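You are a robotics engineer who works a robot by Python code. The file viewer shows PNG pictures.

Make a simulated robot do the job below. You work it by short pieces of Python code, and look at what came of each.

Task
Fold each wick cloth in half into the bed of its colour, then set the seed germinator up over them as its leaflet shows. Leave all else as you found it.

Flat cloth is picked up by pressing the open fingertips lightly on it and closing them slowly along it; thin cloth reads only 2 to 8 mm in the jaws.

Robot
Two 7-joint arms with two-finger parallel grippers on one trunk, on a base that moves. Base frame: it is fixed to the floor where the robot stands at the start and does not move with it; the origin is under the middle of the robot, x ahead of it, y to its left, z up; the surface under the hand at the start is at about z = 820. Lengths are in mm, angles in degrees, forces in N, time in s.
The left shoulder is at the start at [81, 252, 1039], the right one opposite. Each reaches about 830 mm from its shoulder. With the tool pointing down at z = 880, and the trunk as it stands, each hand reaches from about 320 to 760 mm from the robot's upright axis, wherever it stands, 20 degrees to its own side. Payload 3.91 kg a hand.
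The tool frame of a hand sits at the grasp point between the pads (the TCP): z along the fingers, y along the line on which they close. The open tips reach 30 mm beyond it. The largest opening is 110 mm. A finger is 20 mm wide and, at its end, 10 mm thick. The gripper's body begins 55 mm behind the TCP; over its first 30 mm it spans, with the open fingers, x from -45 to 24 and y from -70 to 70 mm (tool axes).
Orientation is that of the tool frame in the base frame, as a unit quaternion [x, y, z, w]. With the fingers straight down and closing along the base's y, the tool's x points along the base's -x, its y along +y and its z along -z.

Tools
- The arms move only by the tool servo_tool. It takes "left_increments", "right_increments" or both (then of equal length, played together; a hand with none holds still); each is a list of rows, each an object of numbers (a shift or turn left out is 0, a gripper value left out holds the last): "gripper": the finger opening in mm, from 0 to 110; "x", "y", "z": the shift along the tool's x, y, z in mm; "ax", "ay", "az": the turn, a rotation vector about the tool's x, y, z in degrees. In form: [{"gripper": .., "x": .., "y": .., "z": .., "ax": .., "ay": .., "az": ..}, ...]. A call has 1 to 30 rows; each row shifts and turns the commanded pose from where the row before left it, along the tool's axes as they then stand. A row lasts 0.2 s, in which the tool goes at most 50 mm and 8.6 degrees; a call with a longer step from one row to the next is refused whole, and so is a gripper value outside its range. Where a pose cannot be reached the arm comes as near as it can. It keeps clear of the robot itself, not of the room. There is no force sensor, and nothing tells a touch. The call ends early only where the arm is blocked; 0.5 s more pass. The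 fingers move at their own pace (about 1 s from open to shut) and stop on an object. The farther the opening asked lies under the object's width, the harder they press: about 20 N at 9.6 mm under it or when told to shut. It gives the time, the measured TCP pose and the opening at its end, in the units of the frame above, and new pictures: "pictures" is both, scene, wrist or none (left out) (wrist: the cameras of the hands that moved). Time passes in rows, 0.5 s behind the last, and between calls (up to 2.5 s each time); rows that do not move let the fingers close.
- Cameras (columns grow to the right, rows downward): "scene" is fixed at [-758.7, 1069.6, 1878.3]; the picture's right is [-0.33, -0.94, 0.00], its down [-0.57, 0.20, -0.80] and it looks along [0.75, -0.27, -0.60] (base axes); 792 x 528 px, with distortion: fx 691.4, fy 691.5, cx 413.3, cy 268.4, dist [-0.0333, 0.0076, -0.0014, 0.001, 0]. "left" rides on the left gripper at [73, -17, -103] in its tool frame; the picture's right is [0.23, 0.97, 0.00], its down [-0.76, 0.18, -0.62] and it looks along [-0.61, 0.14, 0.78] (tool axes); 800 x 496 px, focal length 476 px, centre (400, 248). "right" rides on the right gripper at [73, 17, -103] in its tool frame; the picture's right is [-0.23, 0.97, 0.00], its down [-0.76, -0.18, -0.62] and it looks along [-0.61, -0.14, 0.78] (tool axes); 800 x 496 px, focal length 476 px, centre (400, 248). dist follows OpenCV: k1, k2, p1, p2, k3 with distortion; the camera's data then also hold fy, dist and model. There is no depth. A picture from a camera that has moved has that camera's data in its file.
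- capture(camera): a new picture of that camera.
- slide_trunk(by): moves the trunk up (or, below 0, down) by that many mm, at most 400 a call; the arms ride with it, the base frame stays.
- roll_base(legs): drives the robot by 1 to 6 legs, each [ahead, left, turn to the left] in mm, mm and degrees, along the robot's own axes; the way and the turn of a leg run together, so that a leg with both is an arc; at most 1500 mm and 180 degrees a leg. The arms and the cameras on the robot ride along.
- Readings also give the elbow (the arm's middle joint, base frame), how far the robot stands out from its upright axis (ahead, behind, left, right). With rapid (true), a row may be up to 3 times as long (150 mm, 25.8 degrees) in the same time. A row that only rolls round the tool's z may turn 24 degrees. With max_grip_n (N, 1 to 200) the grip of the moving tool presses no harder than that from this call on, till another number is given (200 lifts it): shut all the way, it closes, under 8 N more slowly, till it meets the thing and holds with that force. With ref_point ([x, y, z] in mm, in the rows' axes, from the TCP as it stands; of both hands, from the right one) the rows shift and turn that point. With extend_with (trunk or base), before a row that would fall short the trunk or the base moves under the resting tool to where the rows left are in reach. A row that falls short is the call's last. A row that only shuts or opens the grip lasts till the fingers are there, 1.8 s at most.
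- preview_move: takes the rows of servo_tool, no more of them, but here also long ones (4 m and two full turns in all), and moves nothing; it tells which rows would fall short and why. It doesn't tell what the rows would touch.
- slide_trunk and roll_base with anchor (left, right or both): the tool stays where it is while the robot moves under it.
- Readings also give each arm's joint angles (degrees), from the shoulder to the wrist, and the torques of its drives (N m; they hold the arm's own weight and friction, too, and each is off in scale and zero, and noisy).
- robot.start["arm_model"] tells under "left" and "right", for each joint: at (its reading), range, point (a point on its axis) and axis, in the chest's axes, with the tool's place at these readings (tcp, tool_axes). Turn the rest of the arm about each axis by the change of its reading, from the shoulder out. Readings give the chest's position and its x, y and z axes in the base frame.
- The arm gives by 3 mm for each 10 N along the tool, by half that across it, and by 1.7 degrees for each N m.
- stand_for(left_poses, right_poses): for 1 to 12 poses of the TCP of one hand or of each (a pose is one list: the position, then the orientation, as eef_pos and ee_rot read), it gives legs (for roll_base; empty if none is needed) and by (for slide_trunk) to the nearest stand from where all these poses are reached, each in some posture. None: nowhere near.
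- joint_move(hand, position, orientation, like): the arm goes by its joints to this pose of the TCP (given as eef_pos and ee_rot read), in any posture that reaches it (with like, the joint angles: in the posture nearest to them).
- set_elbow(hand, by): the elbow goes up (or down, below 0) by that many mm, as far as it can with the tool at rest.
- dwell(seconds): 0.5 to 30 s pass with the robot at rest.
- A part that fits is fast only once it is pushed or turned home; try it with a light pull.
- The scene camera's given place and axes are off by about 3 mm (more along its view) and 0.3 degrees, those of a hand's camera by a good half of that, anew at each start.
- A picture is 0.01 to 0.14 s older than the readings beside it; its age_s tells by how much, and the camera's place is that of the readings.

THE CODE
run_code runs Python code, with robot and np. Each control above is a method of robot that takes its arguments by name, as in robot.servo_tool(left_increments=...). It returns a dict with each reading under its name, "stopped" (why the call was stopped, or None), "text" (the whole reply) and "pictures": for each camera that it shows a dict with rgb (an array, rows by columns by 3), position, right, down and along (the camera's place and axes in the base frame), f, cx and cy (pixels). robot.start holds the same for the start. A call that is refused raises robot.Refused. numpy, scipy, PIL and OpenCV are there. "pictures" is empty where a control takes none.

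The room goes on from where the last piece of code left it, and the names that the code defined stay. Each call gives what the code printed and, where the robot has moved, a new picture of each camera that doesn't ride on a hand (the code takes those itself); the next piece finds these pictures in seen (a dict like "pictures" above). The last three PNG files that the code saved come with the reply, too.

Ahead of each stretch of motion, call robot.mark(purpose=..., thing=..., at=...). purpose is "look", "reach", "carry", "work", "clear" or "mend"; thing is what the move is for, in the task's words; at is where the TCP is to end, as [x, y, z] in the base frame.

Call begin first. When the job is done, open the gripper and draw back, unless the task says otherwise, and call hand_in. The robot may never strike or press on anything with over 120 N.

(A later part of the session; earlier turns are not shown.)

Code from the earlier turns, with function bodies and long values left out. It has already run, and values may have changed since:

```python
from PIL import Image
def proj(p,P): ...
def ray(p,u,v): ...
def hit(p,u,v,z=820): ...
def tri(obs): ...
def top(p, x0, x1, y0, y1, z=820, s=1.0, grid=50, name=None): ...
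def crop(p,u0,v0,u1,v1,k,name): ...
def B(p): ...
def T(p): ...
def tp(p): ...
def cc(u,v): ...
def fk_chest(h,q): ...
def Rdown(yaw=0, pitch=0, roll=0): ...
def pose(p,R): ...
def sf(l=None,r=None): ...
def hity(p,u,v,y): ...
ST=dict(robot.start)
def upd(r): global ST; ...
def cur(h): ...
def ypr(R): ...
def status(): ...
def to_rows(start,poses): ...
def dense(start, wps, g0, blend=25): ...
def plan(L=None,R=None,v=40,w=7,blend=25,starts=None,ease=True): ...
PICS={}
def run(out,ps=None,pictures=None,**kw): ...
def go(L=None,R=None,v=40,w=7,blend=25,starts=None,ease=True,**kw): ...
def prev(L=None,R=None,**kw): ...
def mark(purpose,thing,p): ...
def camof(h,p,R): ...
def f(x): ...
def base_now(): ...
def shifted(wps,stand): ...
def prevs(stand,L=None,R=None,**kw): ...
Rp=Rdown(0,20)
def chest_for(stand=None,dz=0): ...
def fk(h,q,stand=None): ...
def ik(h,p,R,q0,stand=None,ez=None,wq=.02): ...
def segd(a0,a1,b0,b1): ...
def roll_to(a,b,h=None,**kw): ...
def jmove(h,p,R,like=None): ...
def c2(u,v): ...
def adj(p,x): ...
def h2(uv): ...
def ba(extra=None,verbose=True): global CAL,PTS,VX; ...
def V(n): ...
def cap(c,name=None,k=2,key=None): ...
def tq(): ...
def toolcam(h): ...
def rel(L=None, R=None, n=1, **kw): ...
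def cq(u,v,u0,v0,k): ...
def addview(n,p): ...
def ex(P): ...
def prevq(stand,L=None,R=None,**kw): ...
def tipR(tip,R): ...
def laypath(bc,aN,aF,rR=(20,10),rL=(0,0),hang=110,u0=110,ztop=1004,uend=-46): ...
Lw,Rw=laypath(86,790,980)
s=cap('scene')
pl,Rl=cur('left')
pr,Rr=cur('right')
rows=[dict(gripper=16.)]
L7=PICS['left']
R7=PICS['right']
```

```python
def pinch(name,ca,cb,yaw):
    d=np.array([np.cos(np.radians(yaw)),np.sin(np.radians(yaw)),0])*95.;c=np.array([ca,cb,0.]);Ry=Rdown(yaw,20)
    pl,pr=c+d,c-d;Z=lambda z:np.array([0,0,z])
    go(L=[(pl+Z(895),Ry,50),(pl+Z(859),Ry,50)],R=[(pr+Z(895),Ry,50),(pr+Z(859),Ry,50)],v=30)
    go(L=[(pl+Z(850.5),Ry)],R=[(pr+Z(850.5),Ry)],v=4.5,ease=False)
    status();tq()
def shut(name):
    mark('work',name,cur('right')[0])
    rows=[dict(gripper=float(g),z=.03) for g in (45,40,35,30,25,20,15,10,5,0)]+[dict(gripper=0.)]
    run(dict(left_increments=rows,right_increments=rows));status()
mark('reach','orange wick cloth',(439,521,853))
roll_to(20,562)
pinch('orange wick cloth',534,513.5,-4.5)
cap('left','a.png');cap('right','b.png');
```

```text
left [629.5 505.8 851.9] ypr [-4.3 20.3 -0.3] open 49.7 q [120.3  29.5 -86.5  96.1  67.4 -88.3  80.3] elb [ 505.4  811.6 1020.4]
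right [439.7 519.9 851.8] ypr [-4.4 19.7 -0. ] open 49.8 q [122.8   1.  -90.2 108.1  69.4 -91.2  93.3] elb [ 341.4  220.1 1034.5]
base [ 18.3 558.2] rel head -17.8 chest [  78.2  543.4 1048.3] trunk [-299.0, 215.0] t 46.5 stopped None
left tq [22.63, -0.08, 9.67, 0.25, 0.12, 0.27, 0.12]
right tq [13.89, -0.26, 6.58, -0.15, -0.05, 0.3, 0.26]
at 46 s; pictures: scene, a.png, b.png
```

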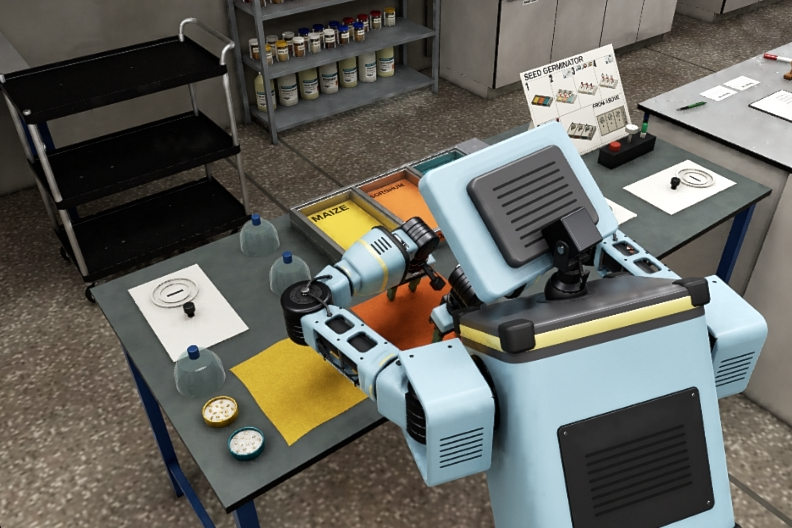

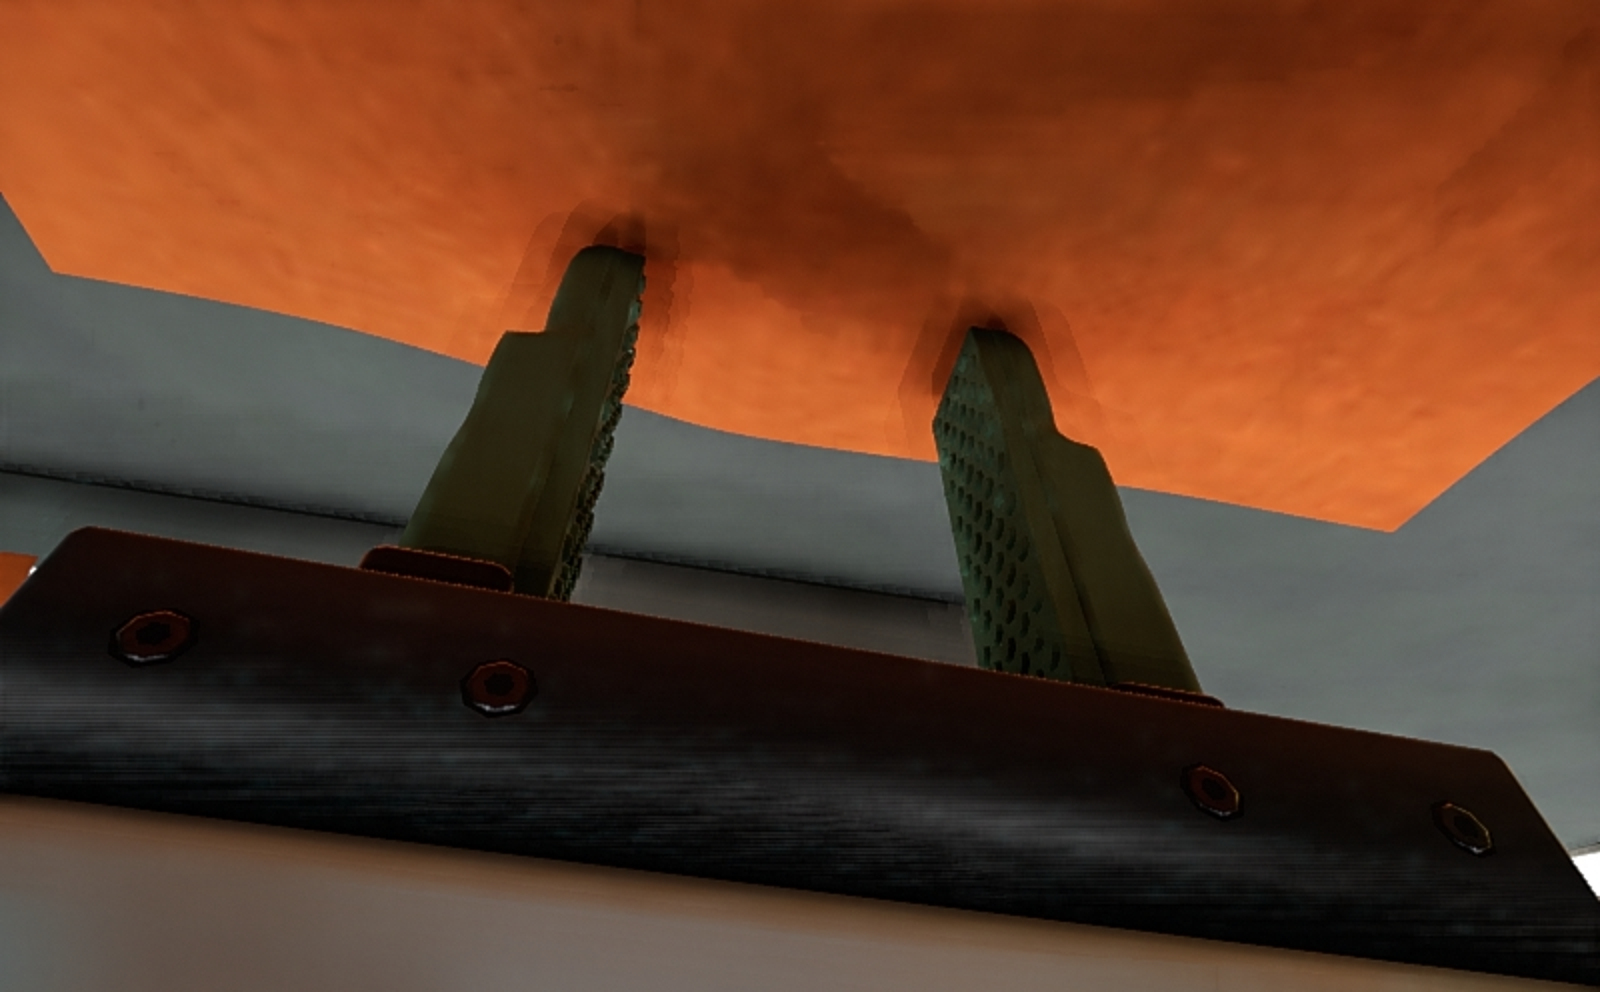

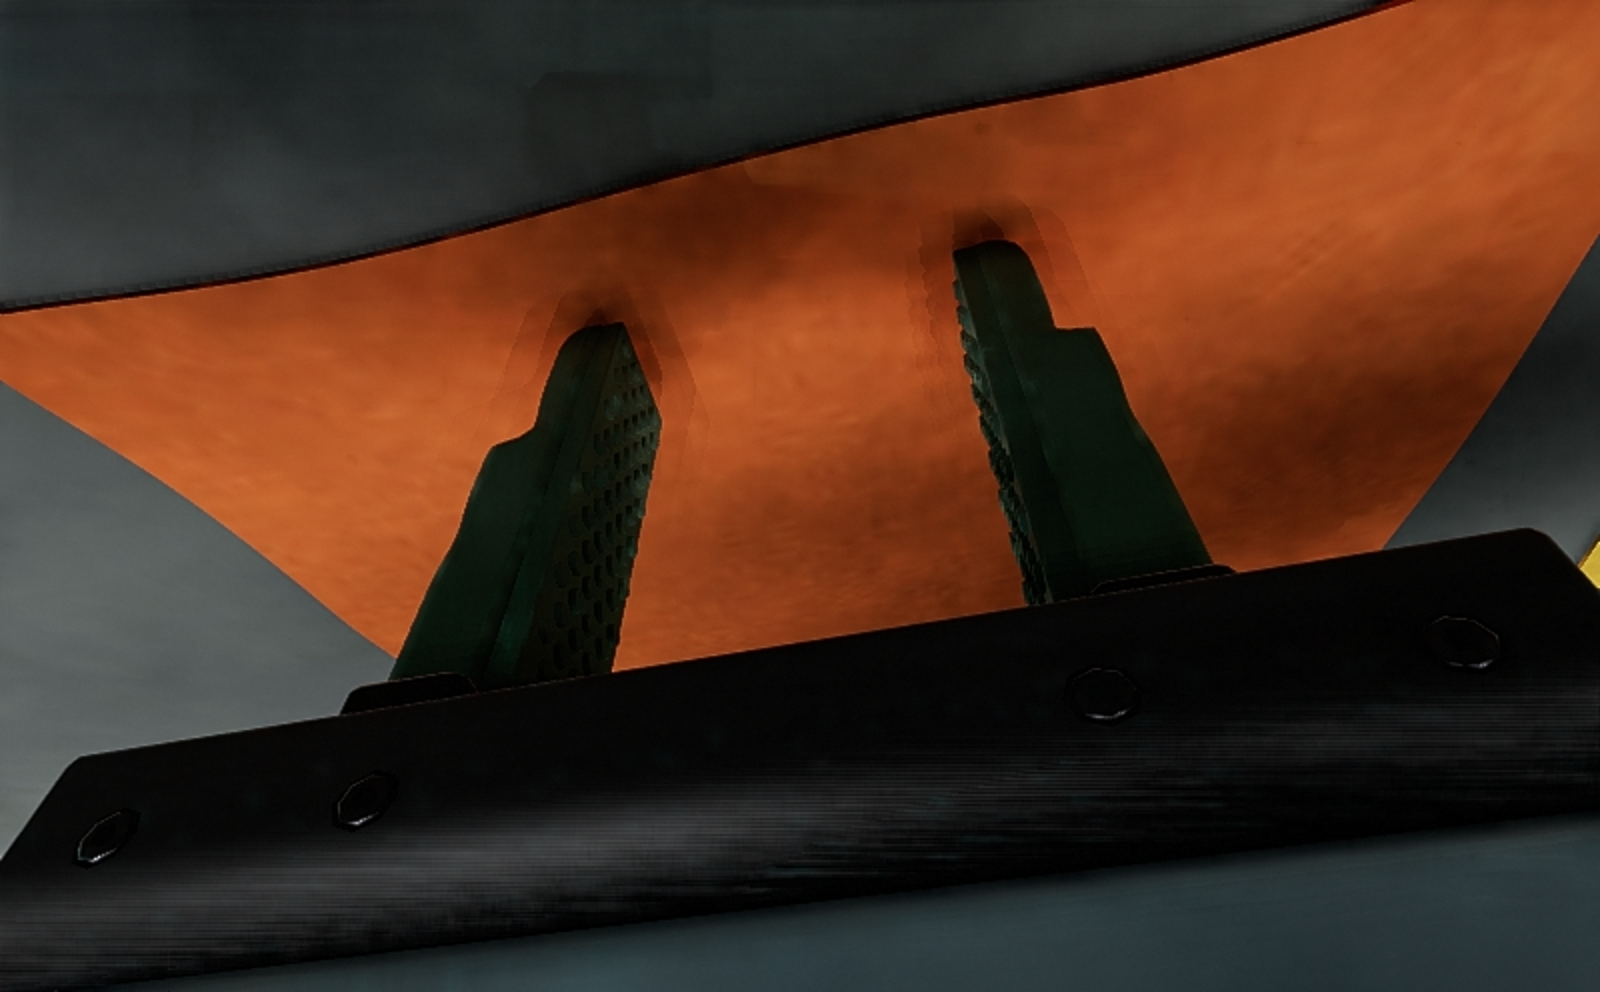

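```python
SC3=cap('scene')
def shut(name,zl=.03,zr=.03):
    mark('work',name,cur('right')[0])
    f=lambda z:[dict(gripper=float(g),z=z) for g in (45,40,35,30,25,20,15,10,5,0)]+[dict(gripper=0.)]
    run(dict(left_increments=f(zl),right_increments=f(zr)));status()
def lift_carry(name,bc):
    global Lw,Rw
    Lw,Rw=laypath(bc,790,980,rL=(0,5));st=(245,bc+77,-17.9)
    l0=shifted(Lw[:1],st)[0];r0=shifted(Rw[:1],st)[0]
    (pl,Rl),(pr,Rr)=cur('left'),cur('right');cb=(pl[1]+pr[1])/2
    L=[(pl+[0,0,130],Rl),((pl[0]+20,cb+12,1036),Rp),l0];R=[(pr+[0,0,130],Rr),((pr[0]+20,cb+11,1036),Rdown(0,20,4)),r0]
    t=prevq((*base_now()[0],base_now()[1]),L=L,R=R,v=22,w=5);print(t)
    assert 'every row' in t
    mark('carry',name,Rw[-1][0])
    go(L=L,R=R,v=22,w=5)
    assert min(ST['left_opening'],ST['right_opening'])>1.2
    roll_to(*st[:2]);status()
shut('orange wick cloth',.03,.12)
a=cap('left');b=cap('right')
Image.fromarray(np.vstack([a['rgb'],b['rgb']])).save('c.png')
assert 1.5<ST['left_opening']<8 and 1.5<ST['right_opening']<8
lift_carry('orange wick cloth',276.5)
cap('left','a.png');cap('right','b.png');
```

```text
left [628.  505.9 854.2] ypr [-4.4 20.  -0.4] open 2.3 q [120.2  29.5 -86.4  96.2  67.4 -88.4  80.2] elb [ 504.3  812.6 1021.2]
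right [439.  521.4 851.8] ypr [-4.4 19.8  0.1] open 2.3 q [122.7   1.  -90.2 108.1  69.2 -91.2  93.3] elb [ 341.4  220.1 1034.5]
base [ 18.3 558.2] rel head -17.8 chest [  78.   543.5 1048.2] trunk [-299.0, 215.0] t 51.5 stopped None
16 rows: every row is in reach
left [ 976.4  387.7 1033. ] ypr [ 0.3 20.2  0. ] open 2.3 q [136.   28.7 -79.6  64.3  76.4 -97.3  51.5] elb [ 723.8  604.9 1104.5]
right [ 787.3  374.9 1030.7] ypr [ 0.3 20.  20.1] open 2.3 q [131.4  -8.6 -70.1  71.8  82.2 -83.6  66.2] elb [ 569.7   64.7 1092.8]
base [241.7 357.8] rel head -17.8 chest [ 302.1  337.2 1049. ] trunk [-299.0, 215.0] t 57.3 stopped None
at 59 s; pictures: scene, c.png, a.png, b.png
```

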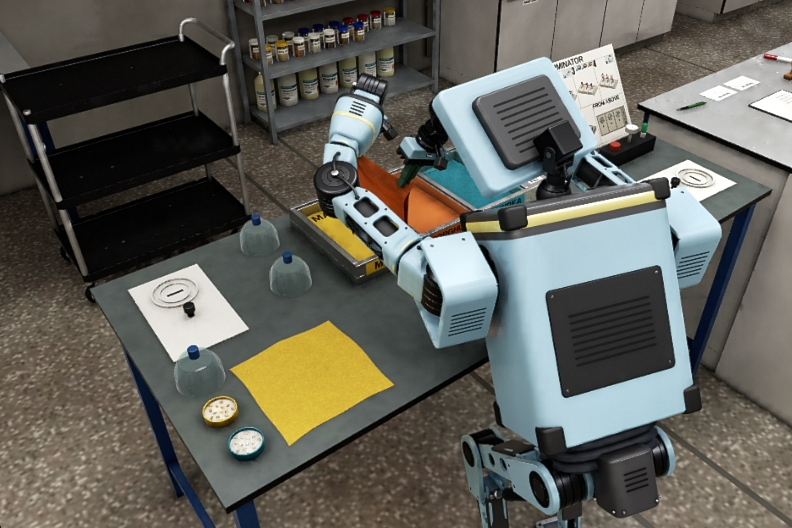

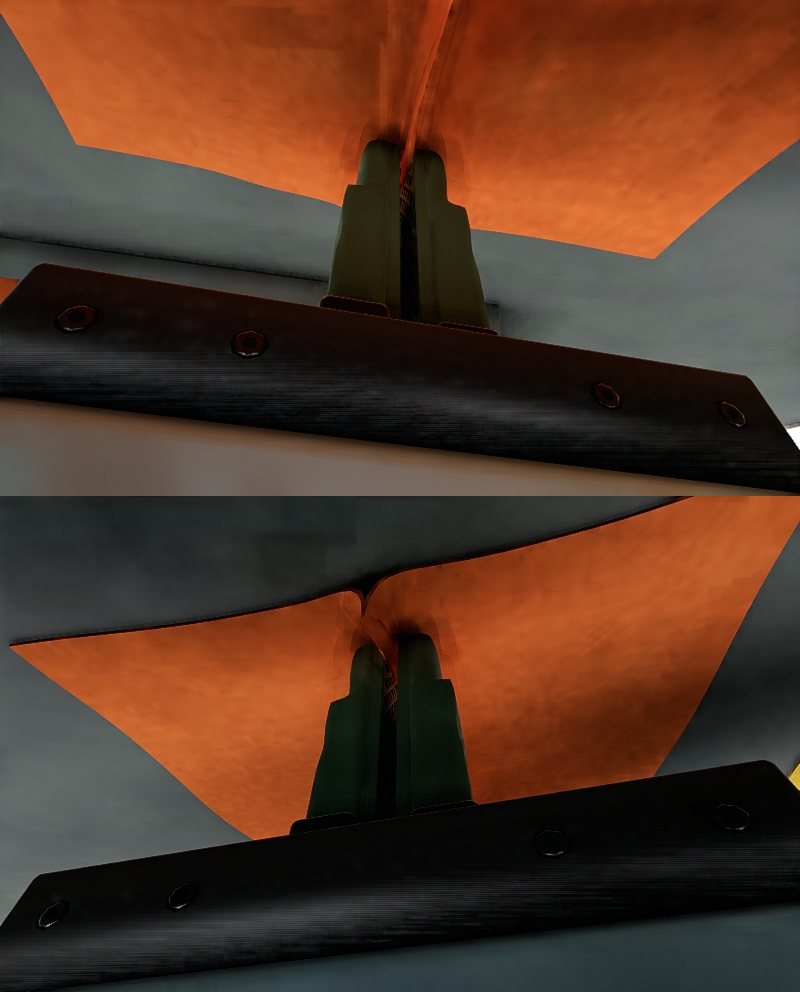

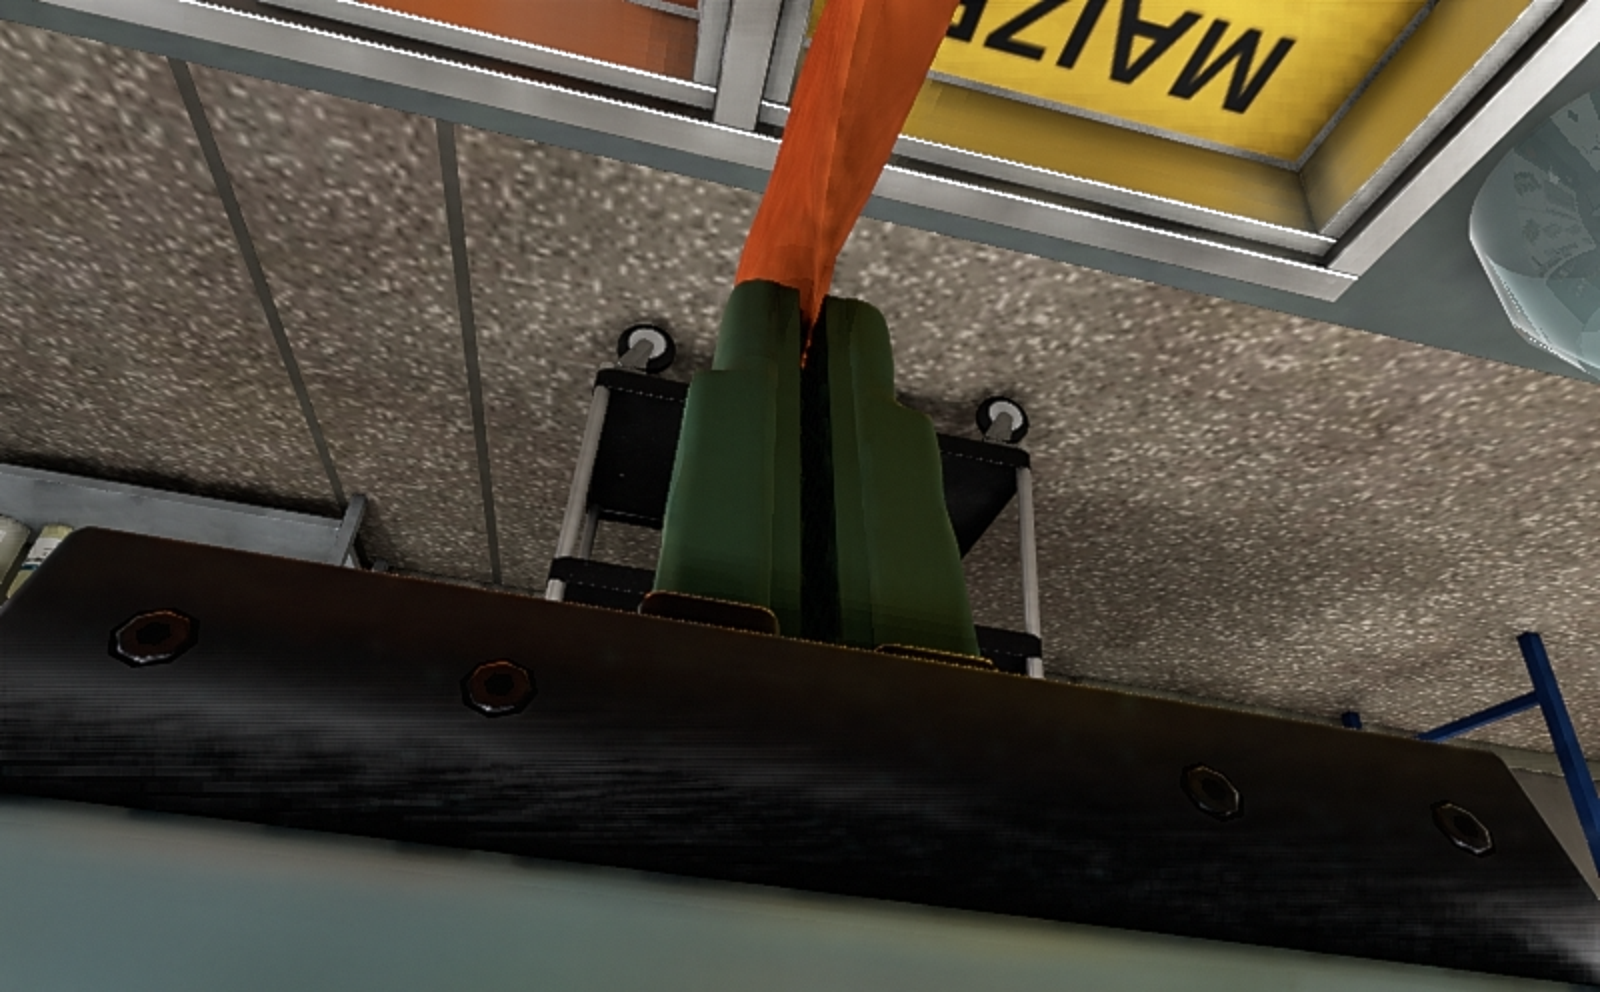

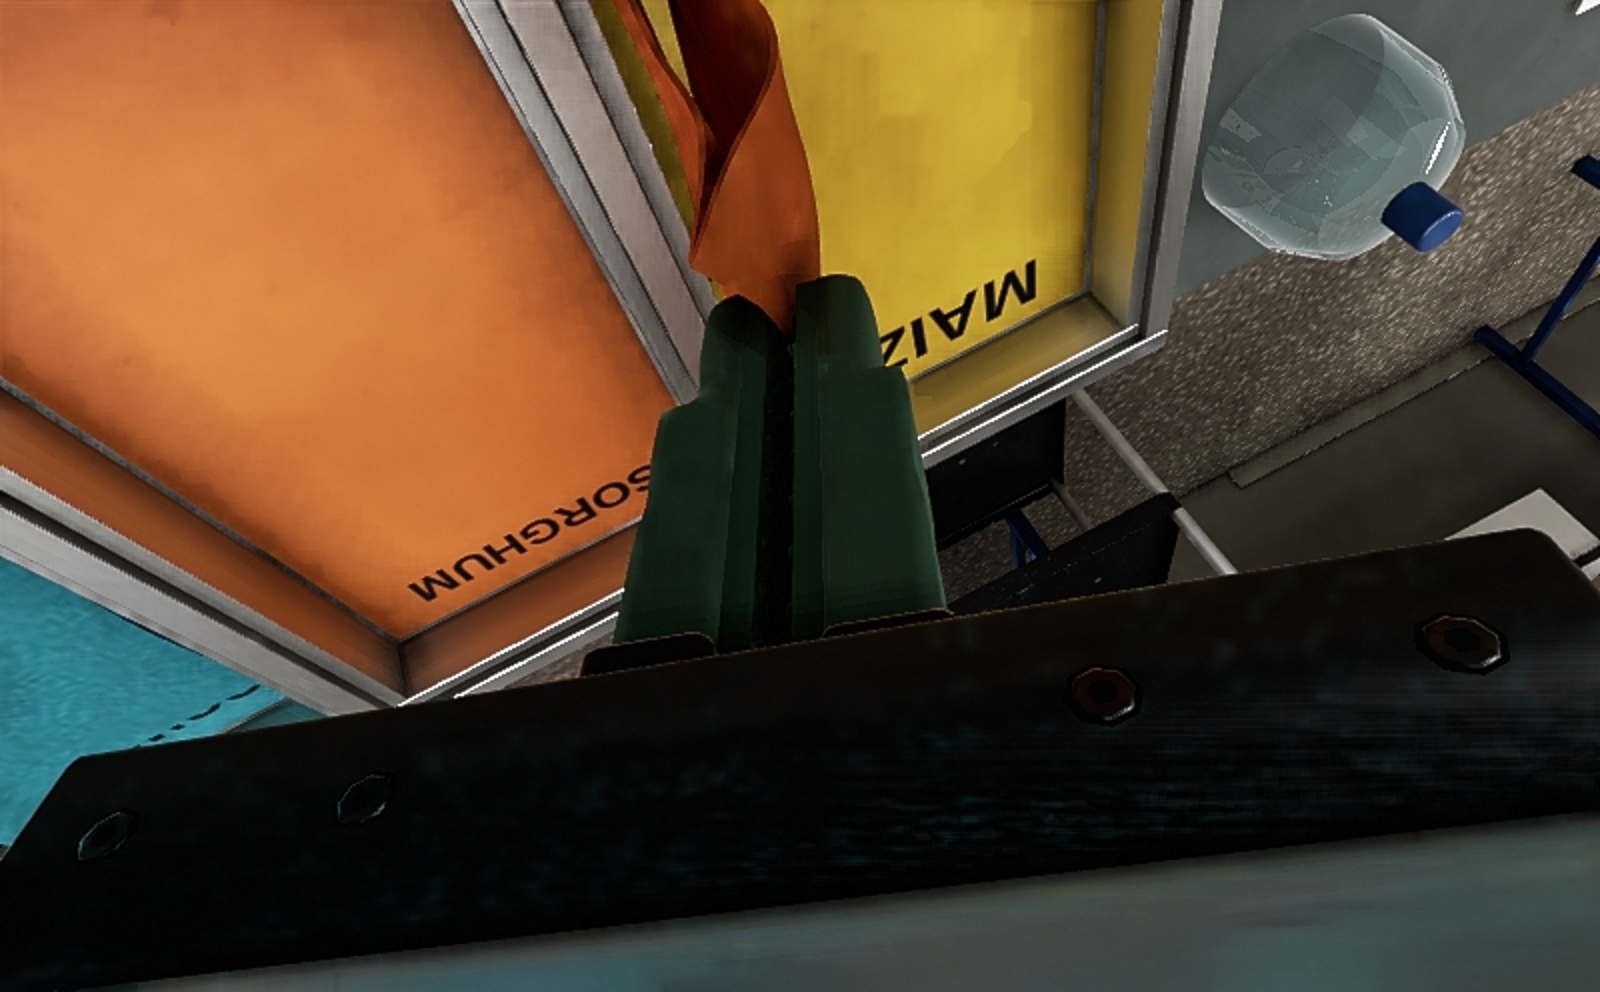

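```python
L8=PICS['left'];R8=PICS['right']
def lay(name):
    global Lw,Rw
    t=prevq((*base_now()[0],base_now()[1]),L=Lw[1:],R=Rw[1:],v=14);print(t);assert 'every row' in t
    mark('work',name,Rw[-1][0])
    go(L=Lw[1:],R=Rw[1:],v=14);status()
lay('orange wick cloth')
a=cap('left','a.png');b=cap('right','b.png')
```

```text
17 rows: every row is in reach
left [979.2 226.2 889.1] ypr [-0.2 20.1  5. ] open 2.3 q [124.6  -0.6 -83.7  33.7  66.5 -85.5  51.1] elb [ 702.5  440.  1048. ]
right [789.5 224.9 889.7] ypr [ 0.1 20.  10.3] open 2.3 q [118.8  12.2 -79.1  90.1  73.1 -81.   60.6] elb [ 547.3  -50.2 1015.6]
base [243.7 356. ] rel head -18.0 chest [ 304.7  335.3 1048.8] trunk [-299.0, 215.0] t 63.7 stopped None
at 64 s; pictures: scene, a.png, b.png
```

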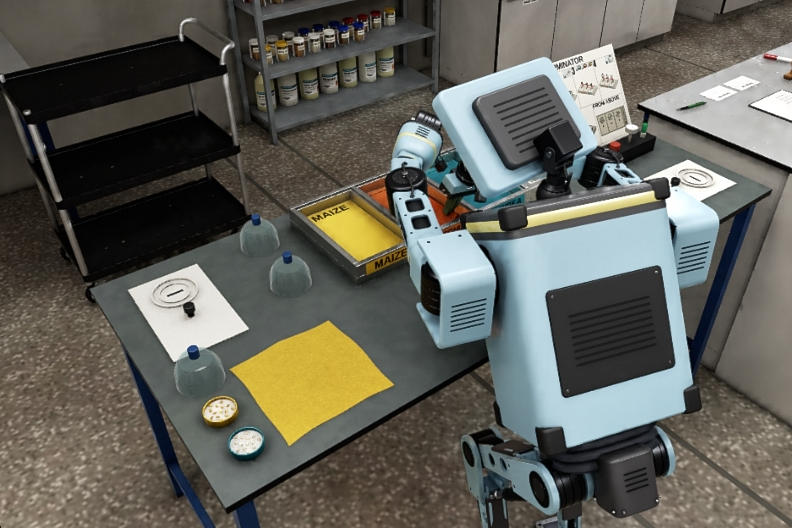

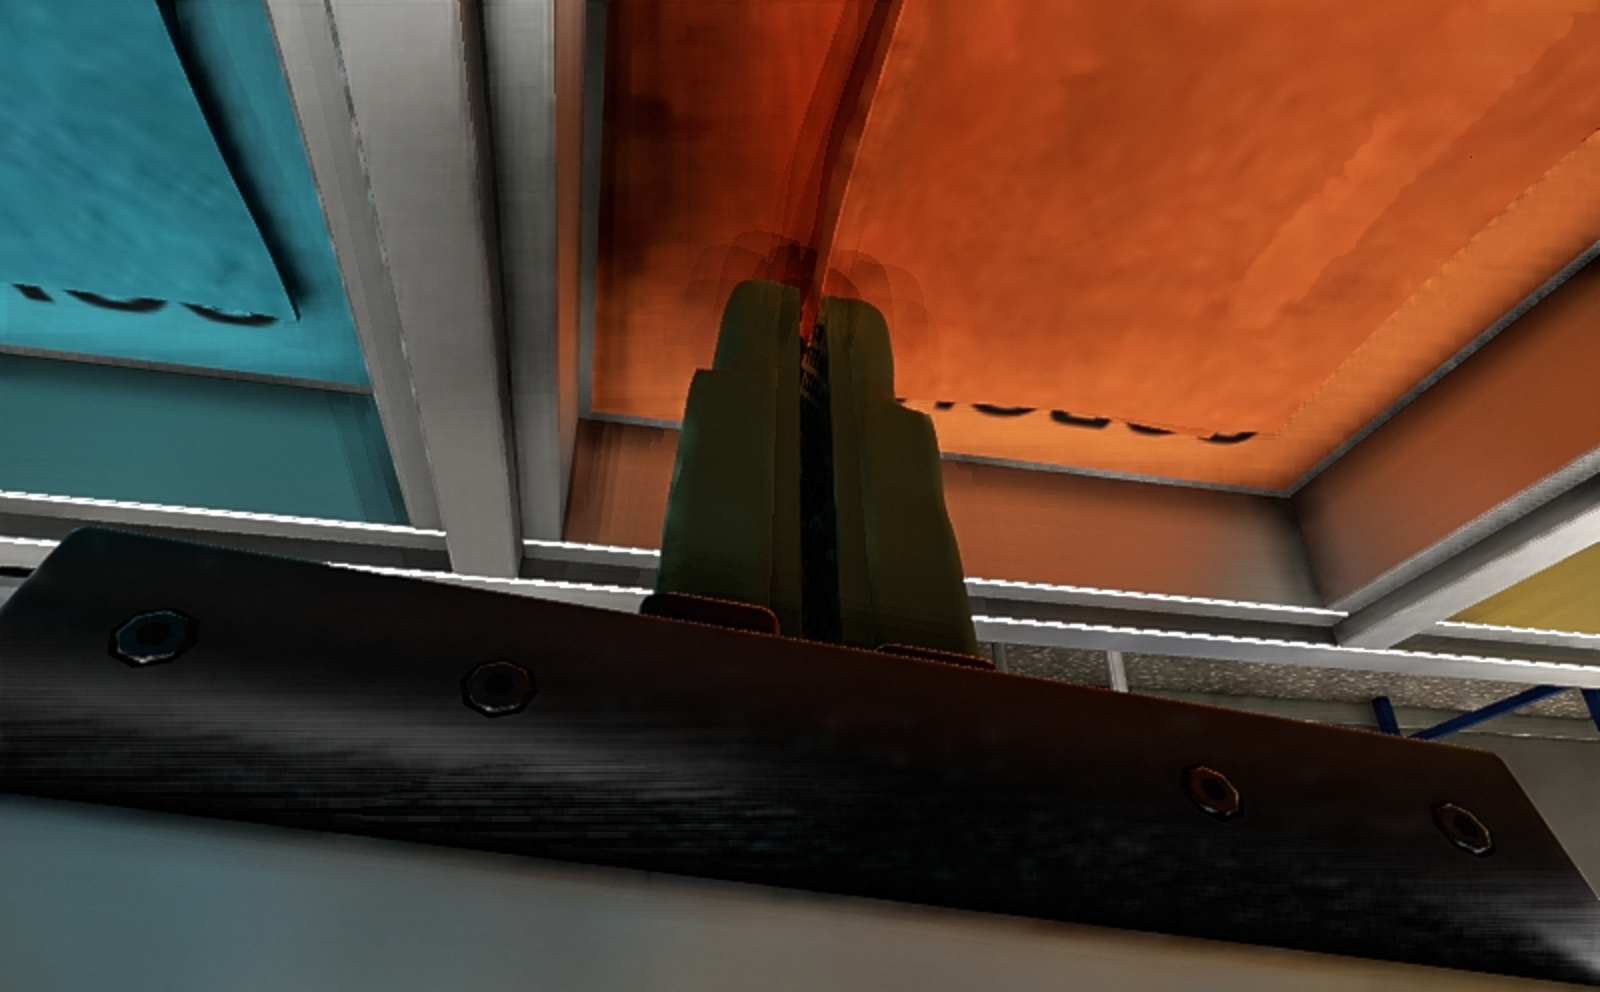

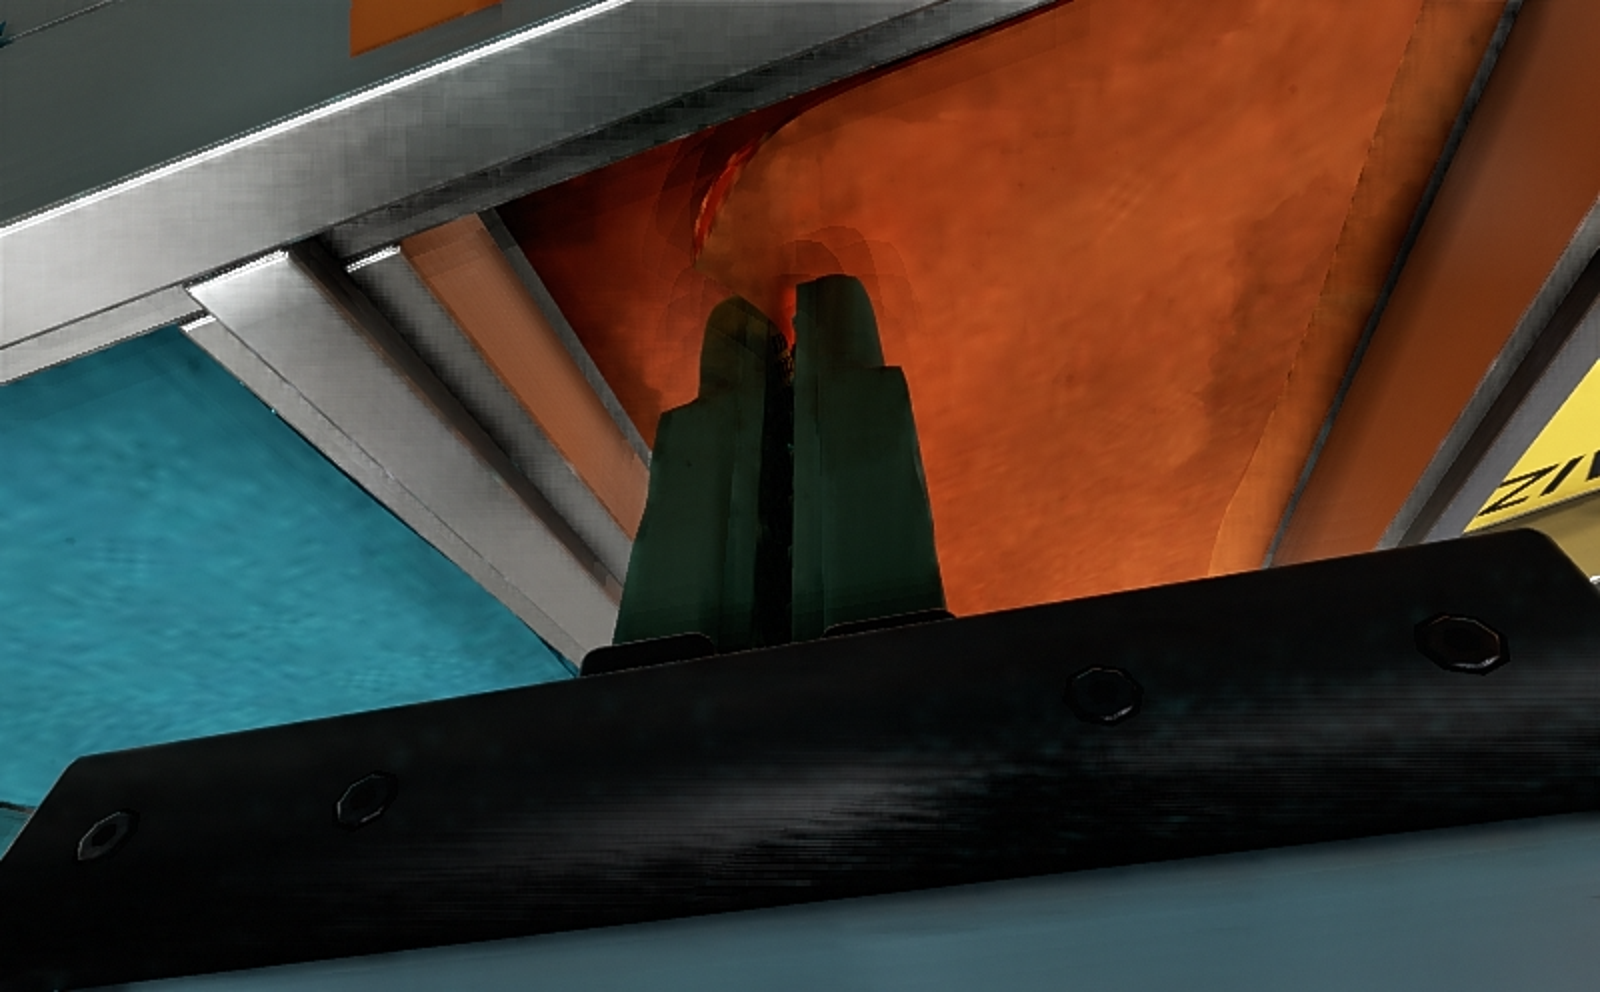

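```python
L9=PICS['left'];R9=PICS['right']
def release(name,back=120,side=70,up=80,g=50):
    pl,Rl=cur('left');pr,Rr=cur('right')
    mark('clear',name,pr+[-back,side,up])
    rows=[dict(gripper=16.)]
    run(dict(left_increments=rows,right_increments=rows))
    go(L=[(pl+[0,-5,25],Rl,16),(pl+[-20,10,60],Rp,25),(pl+[-back,side,up],Rp,g)],R=[(pr+[0,-5,25],Rr,16),(pr+[-20,12,60],Rdown(0,20,5),25),(pr+[-back,side,up],Rp,g)],v=25,blend=15)
    status()
release('orange wick cloth')
cap('left','a.png');cap('right','b.png');top(PICS['left'],740,1060,-20,400,z=852,s=3,grid=20,name='c.png');
```

```text
left [860.2 296.6 969.4] ypr [ 0.2 20.4  0. ] open 50.6 q [129.9  26.3 -79.7  90.4  75.2 -99.7  79.3] elb [ 730.9  589.3 1075.8]
right [670.1 294.8 969. ] ypr [-0.1 20.1 -0.1] open 50.3 q [131.6   3.8 -77.8 106.7  81.1 -98.1  83.5] elb [ 557.4   -4.9 1090.4]
base [243.8 356.1] rel head -18.0 chest [ 304.4  336.9 1048.7] trunk [-299.0, 215.0] t 66.9 stopped None
at 67 s; pictures: scene, a.png, b.png, c.png
```

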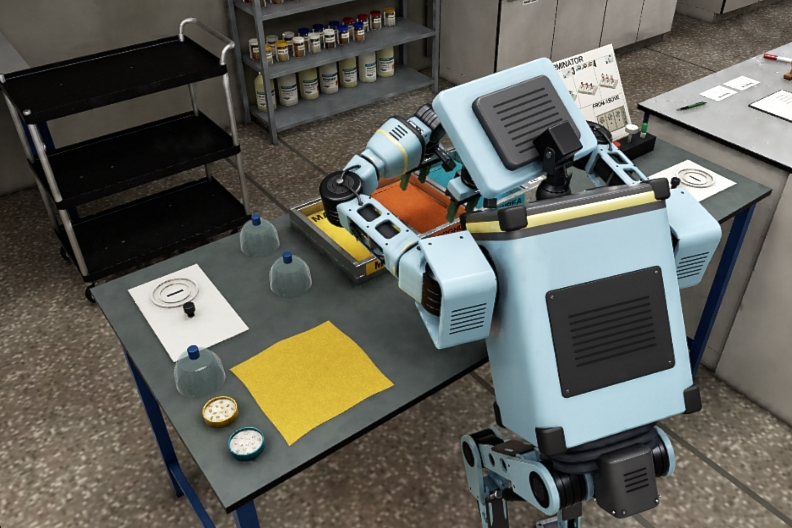

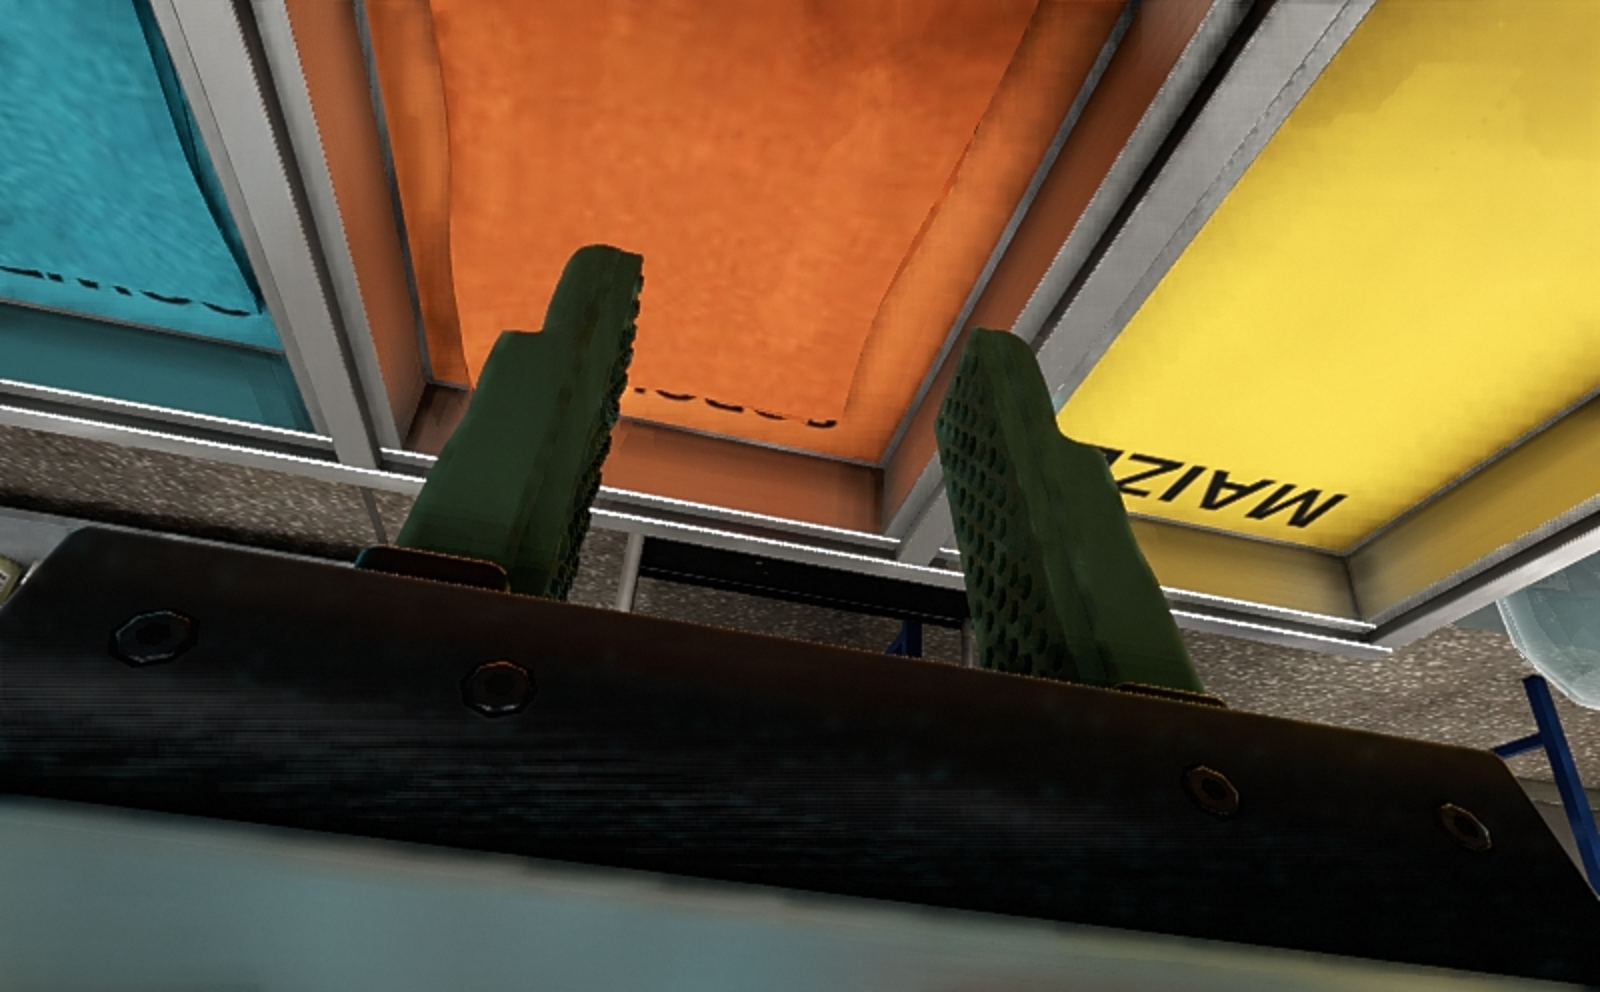

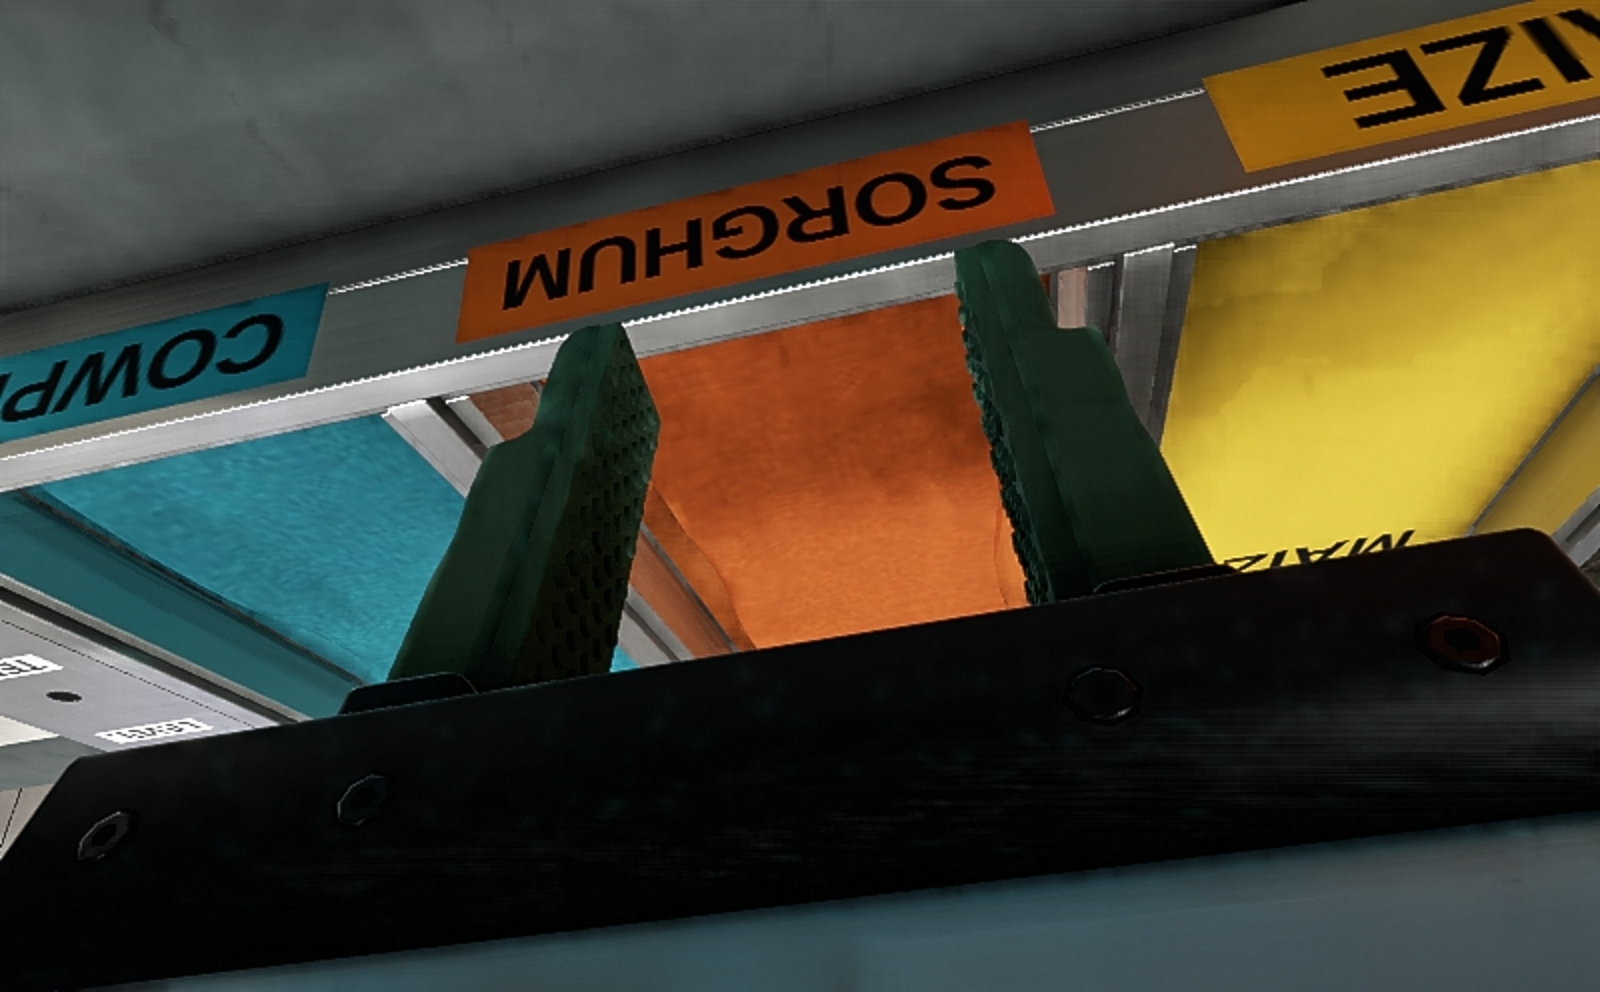

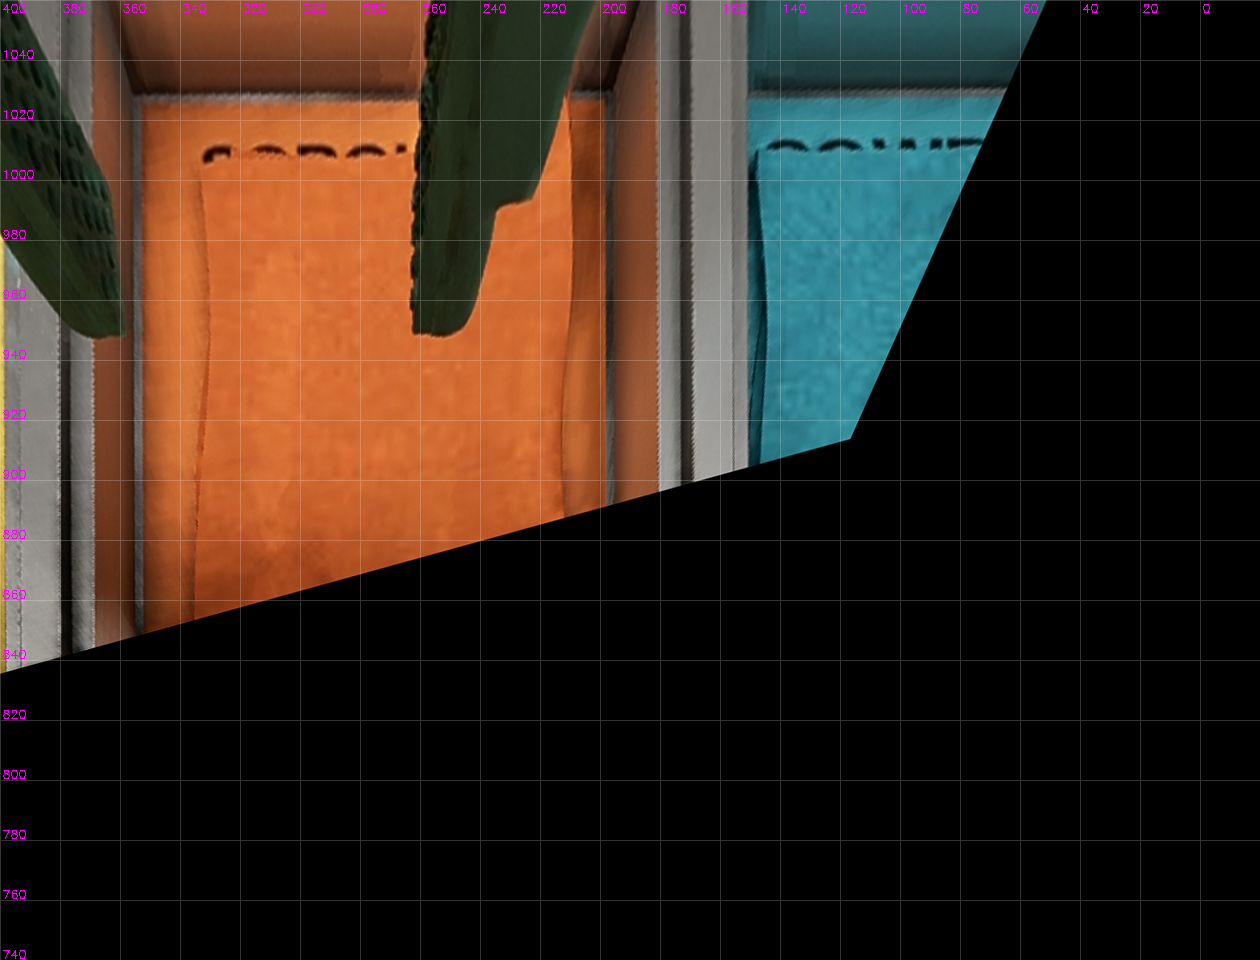

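```python
L10=PICS['left'];R10=PICS['right']
crop(V('S0'),110,195,350,470,5,'a.png')
crop(R8,580,0,800,150,7,'b.png')
```

```text
at 67 s; pictures: a.png, b.png
```

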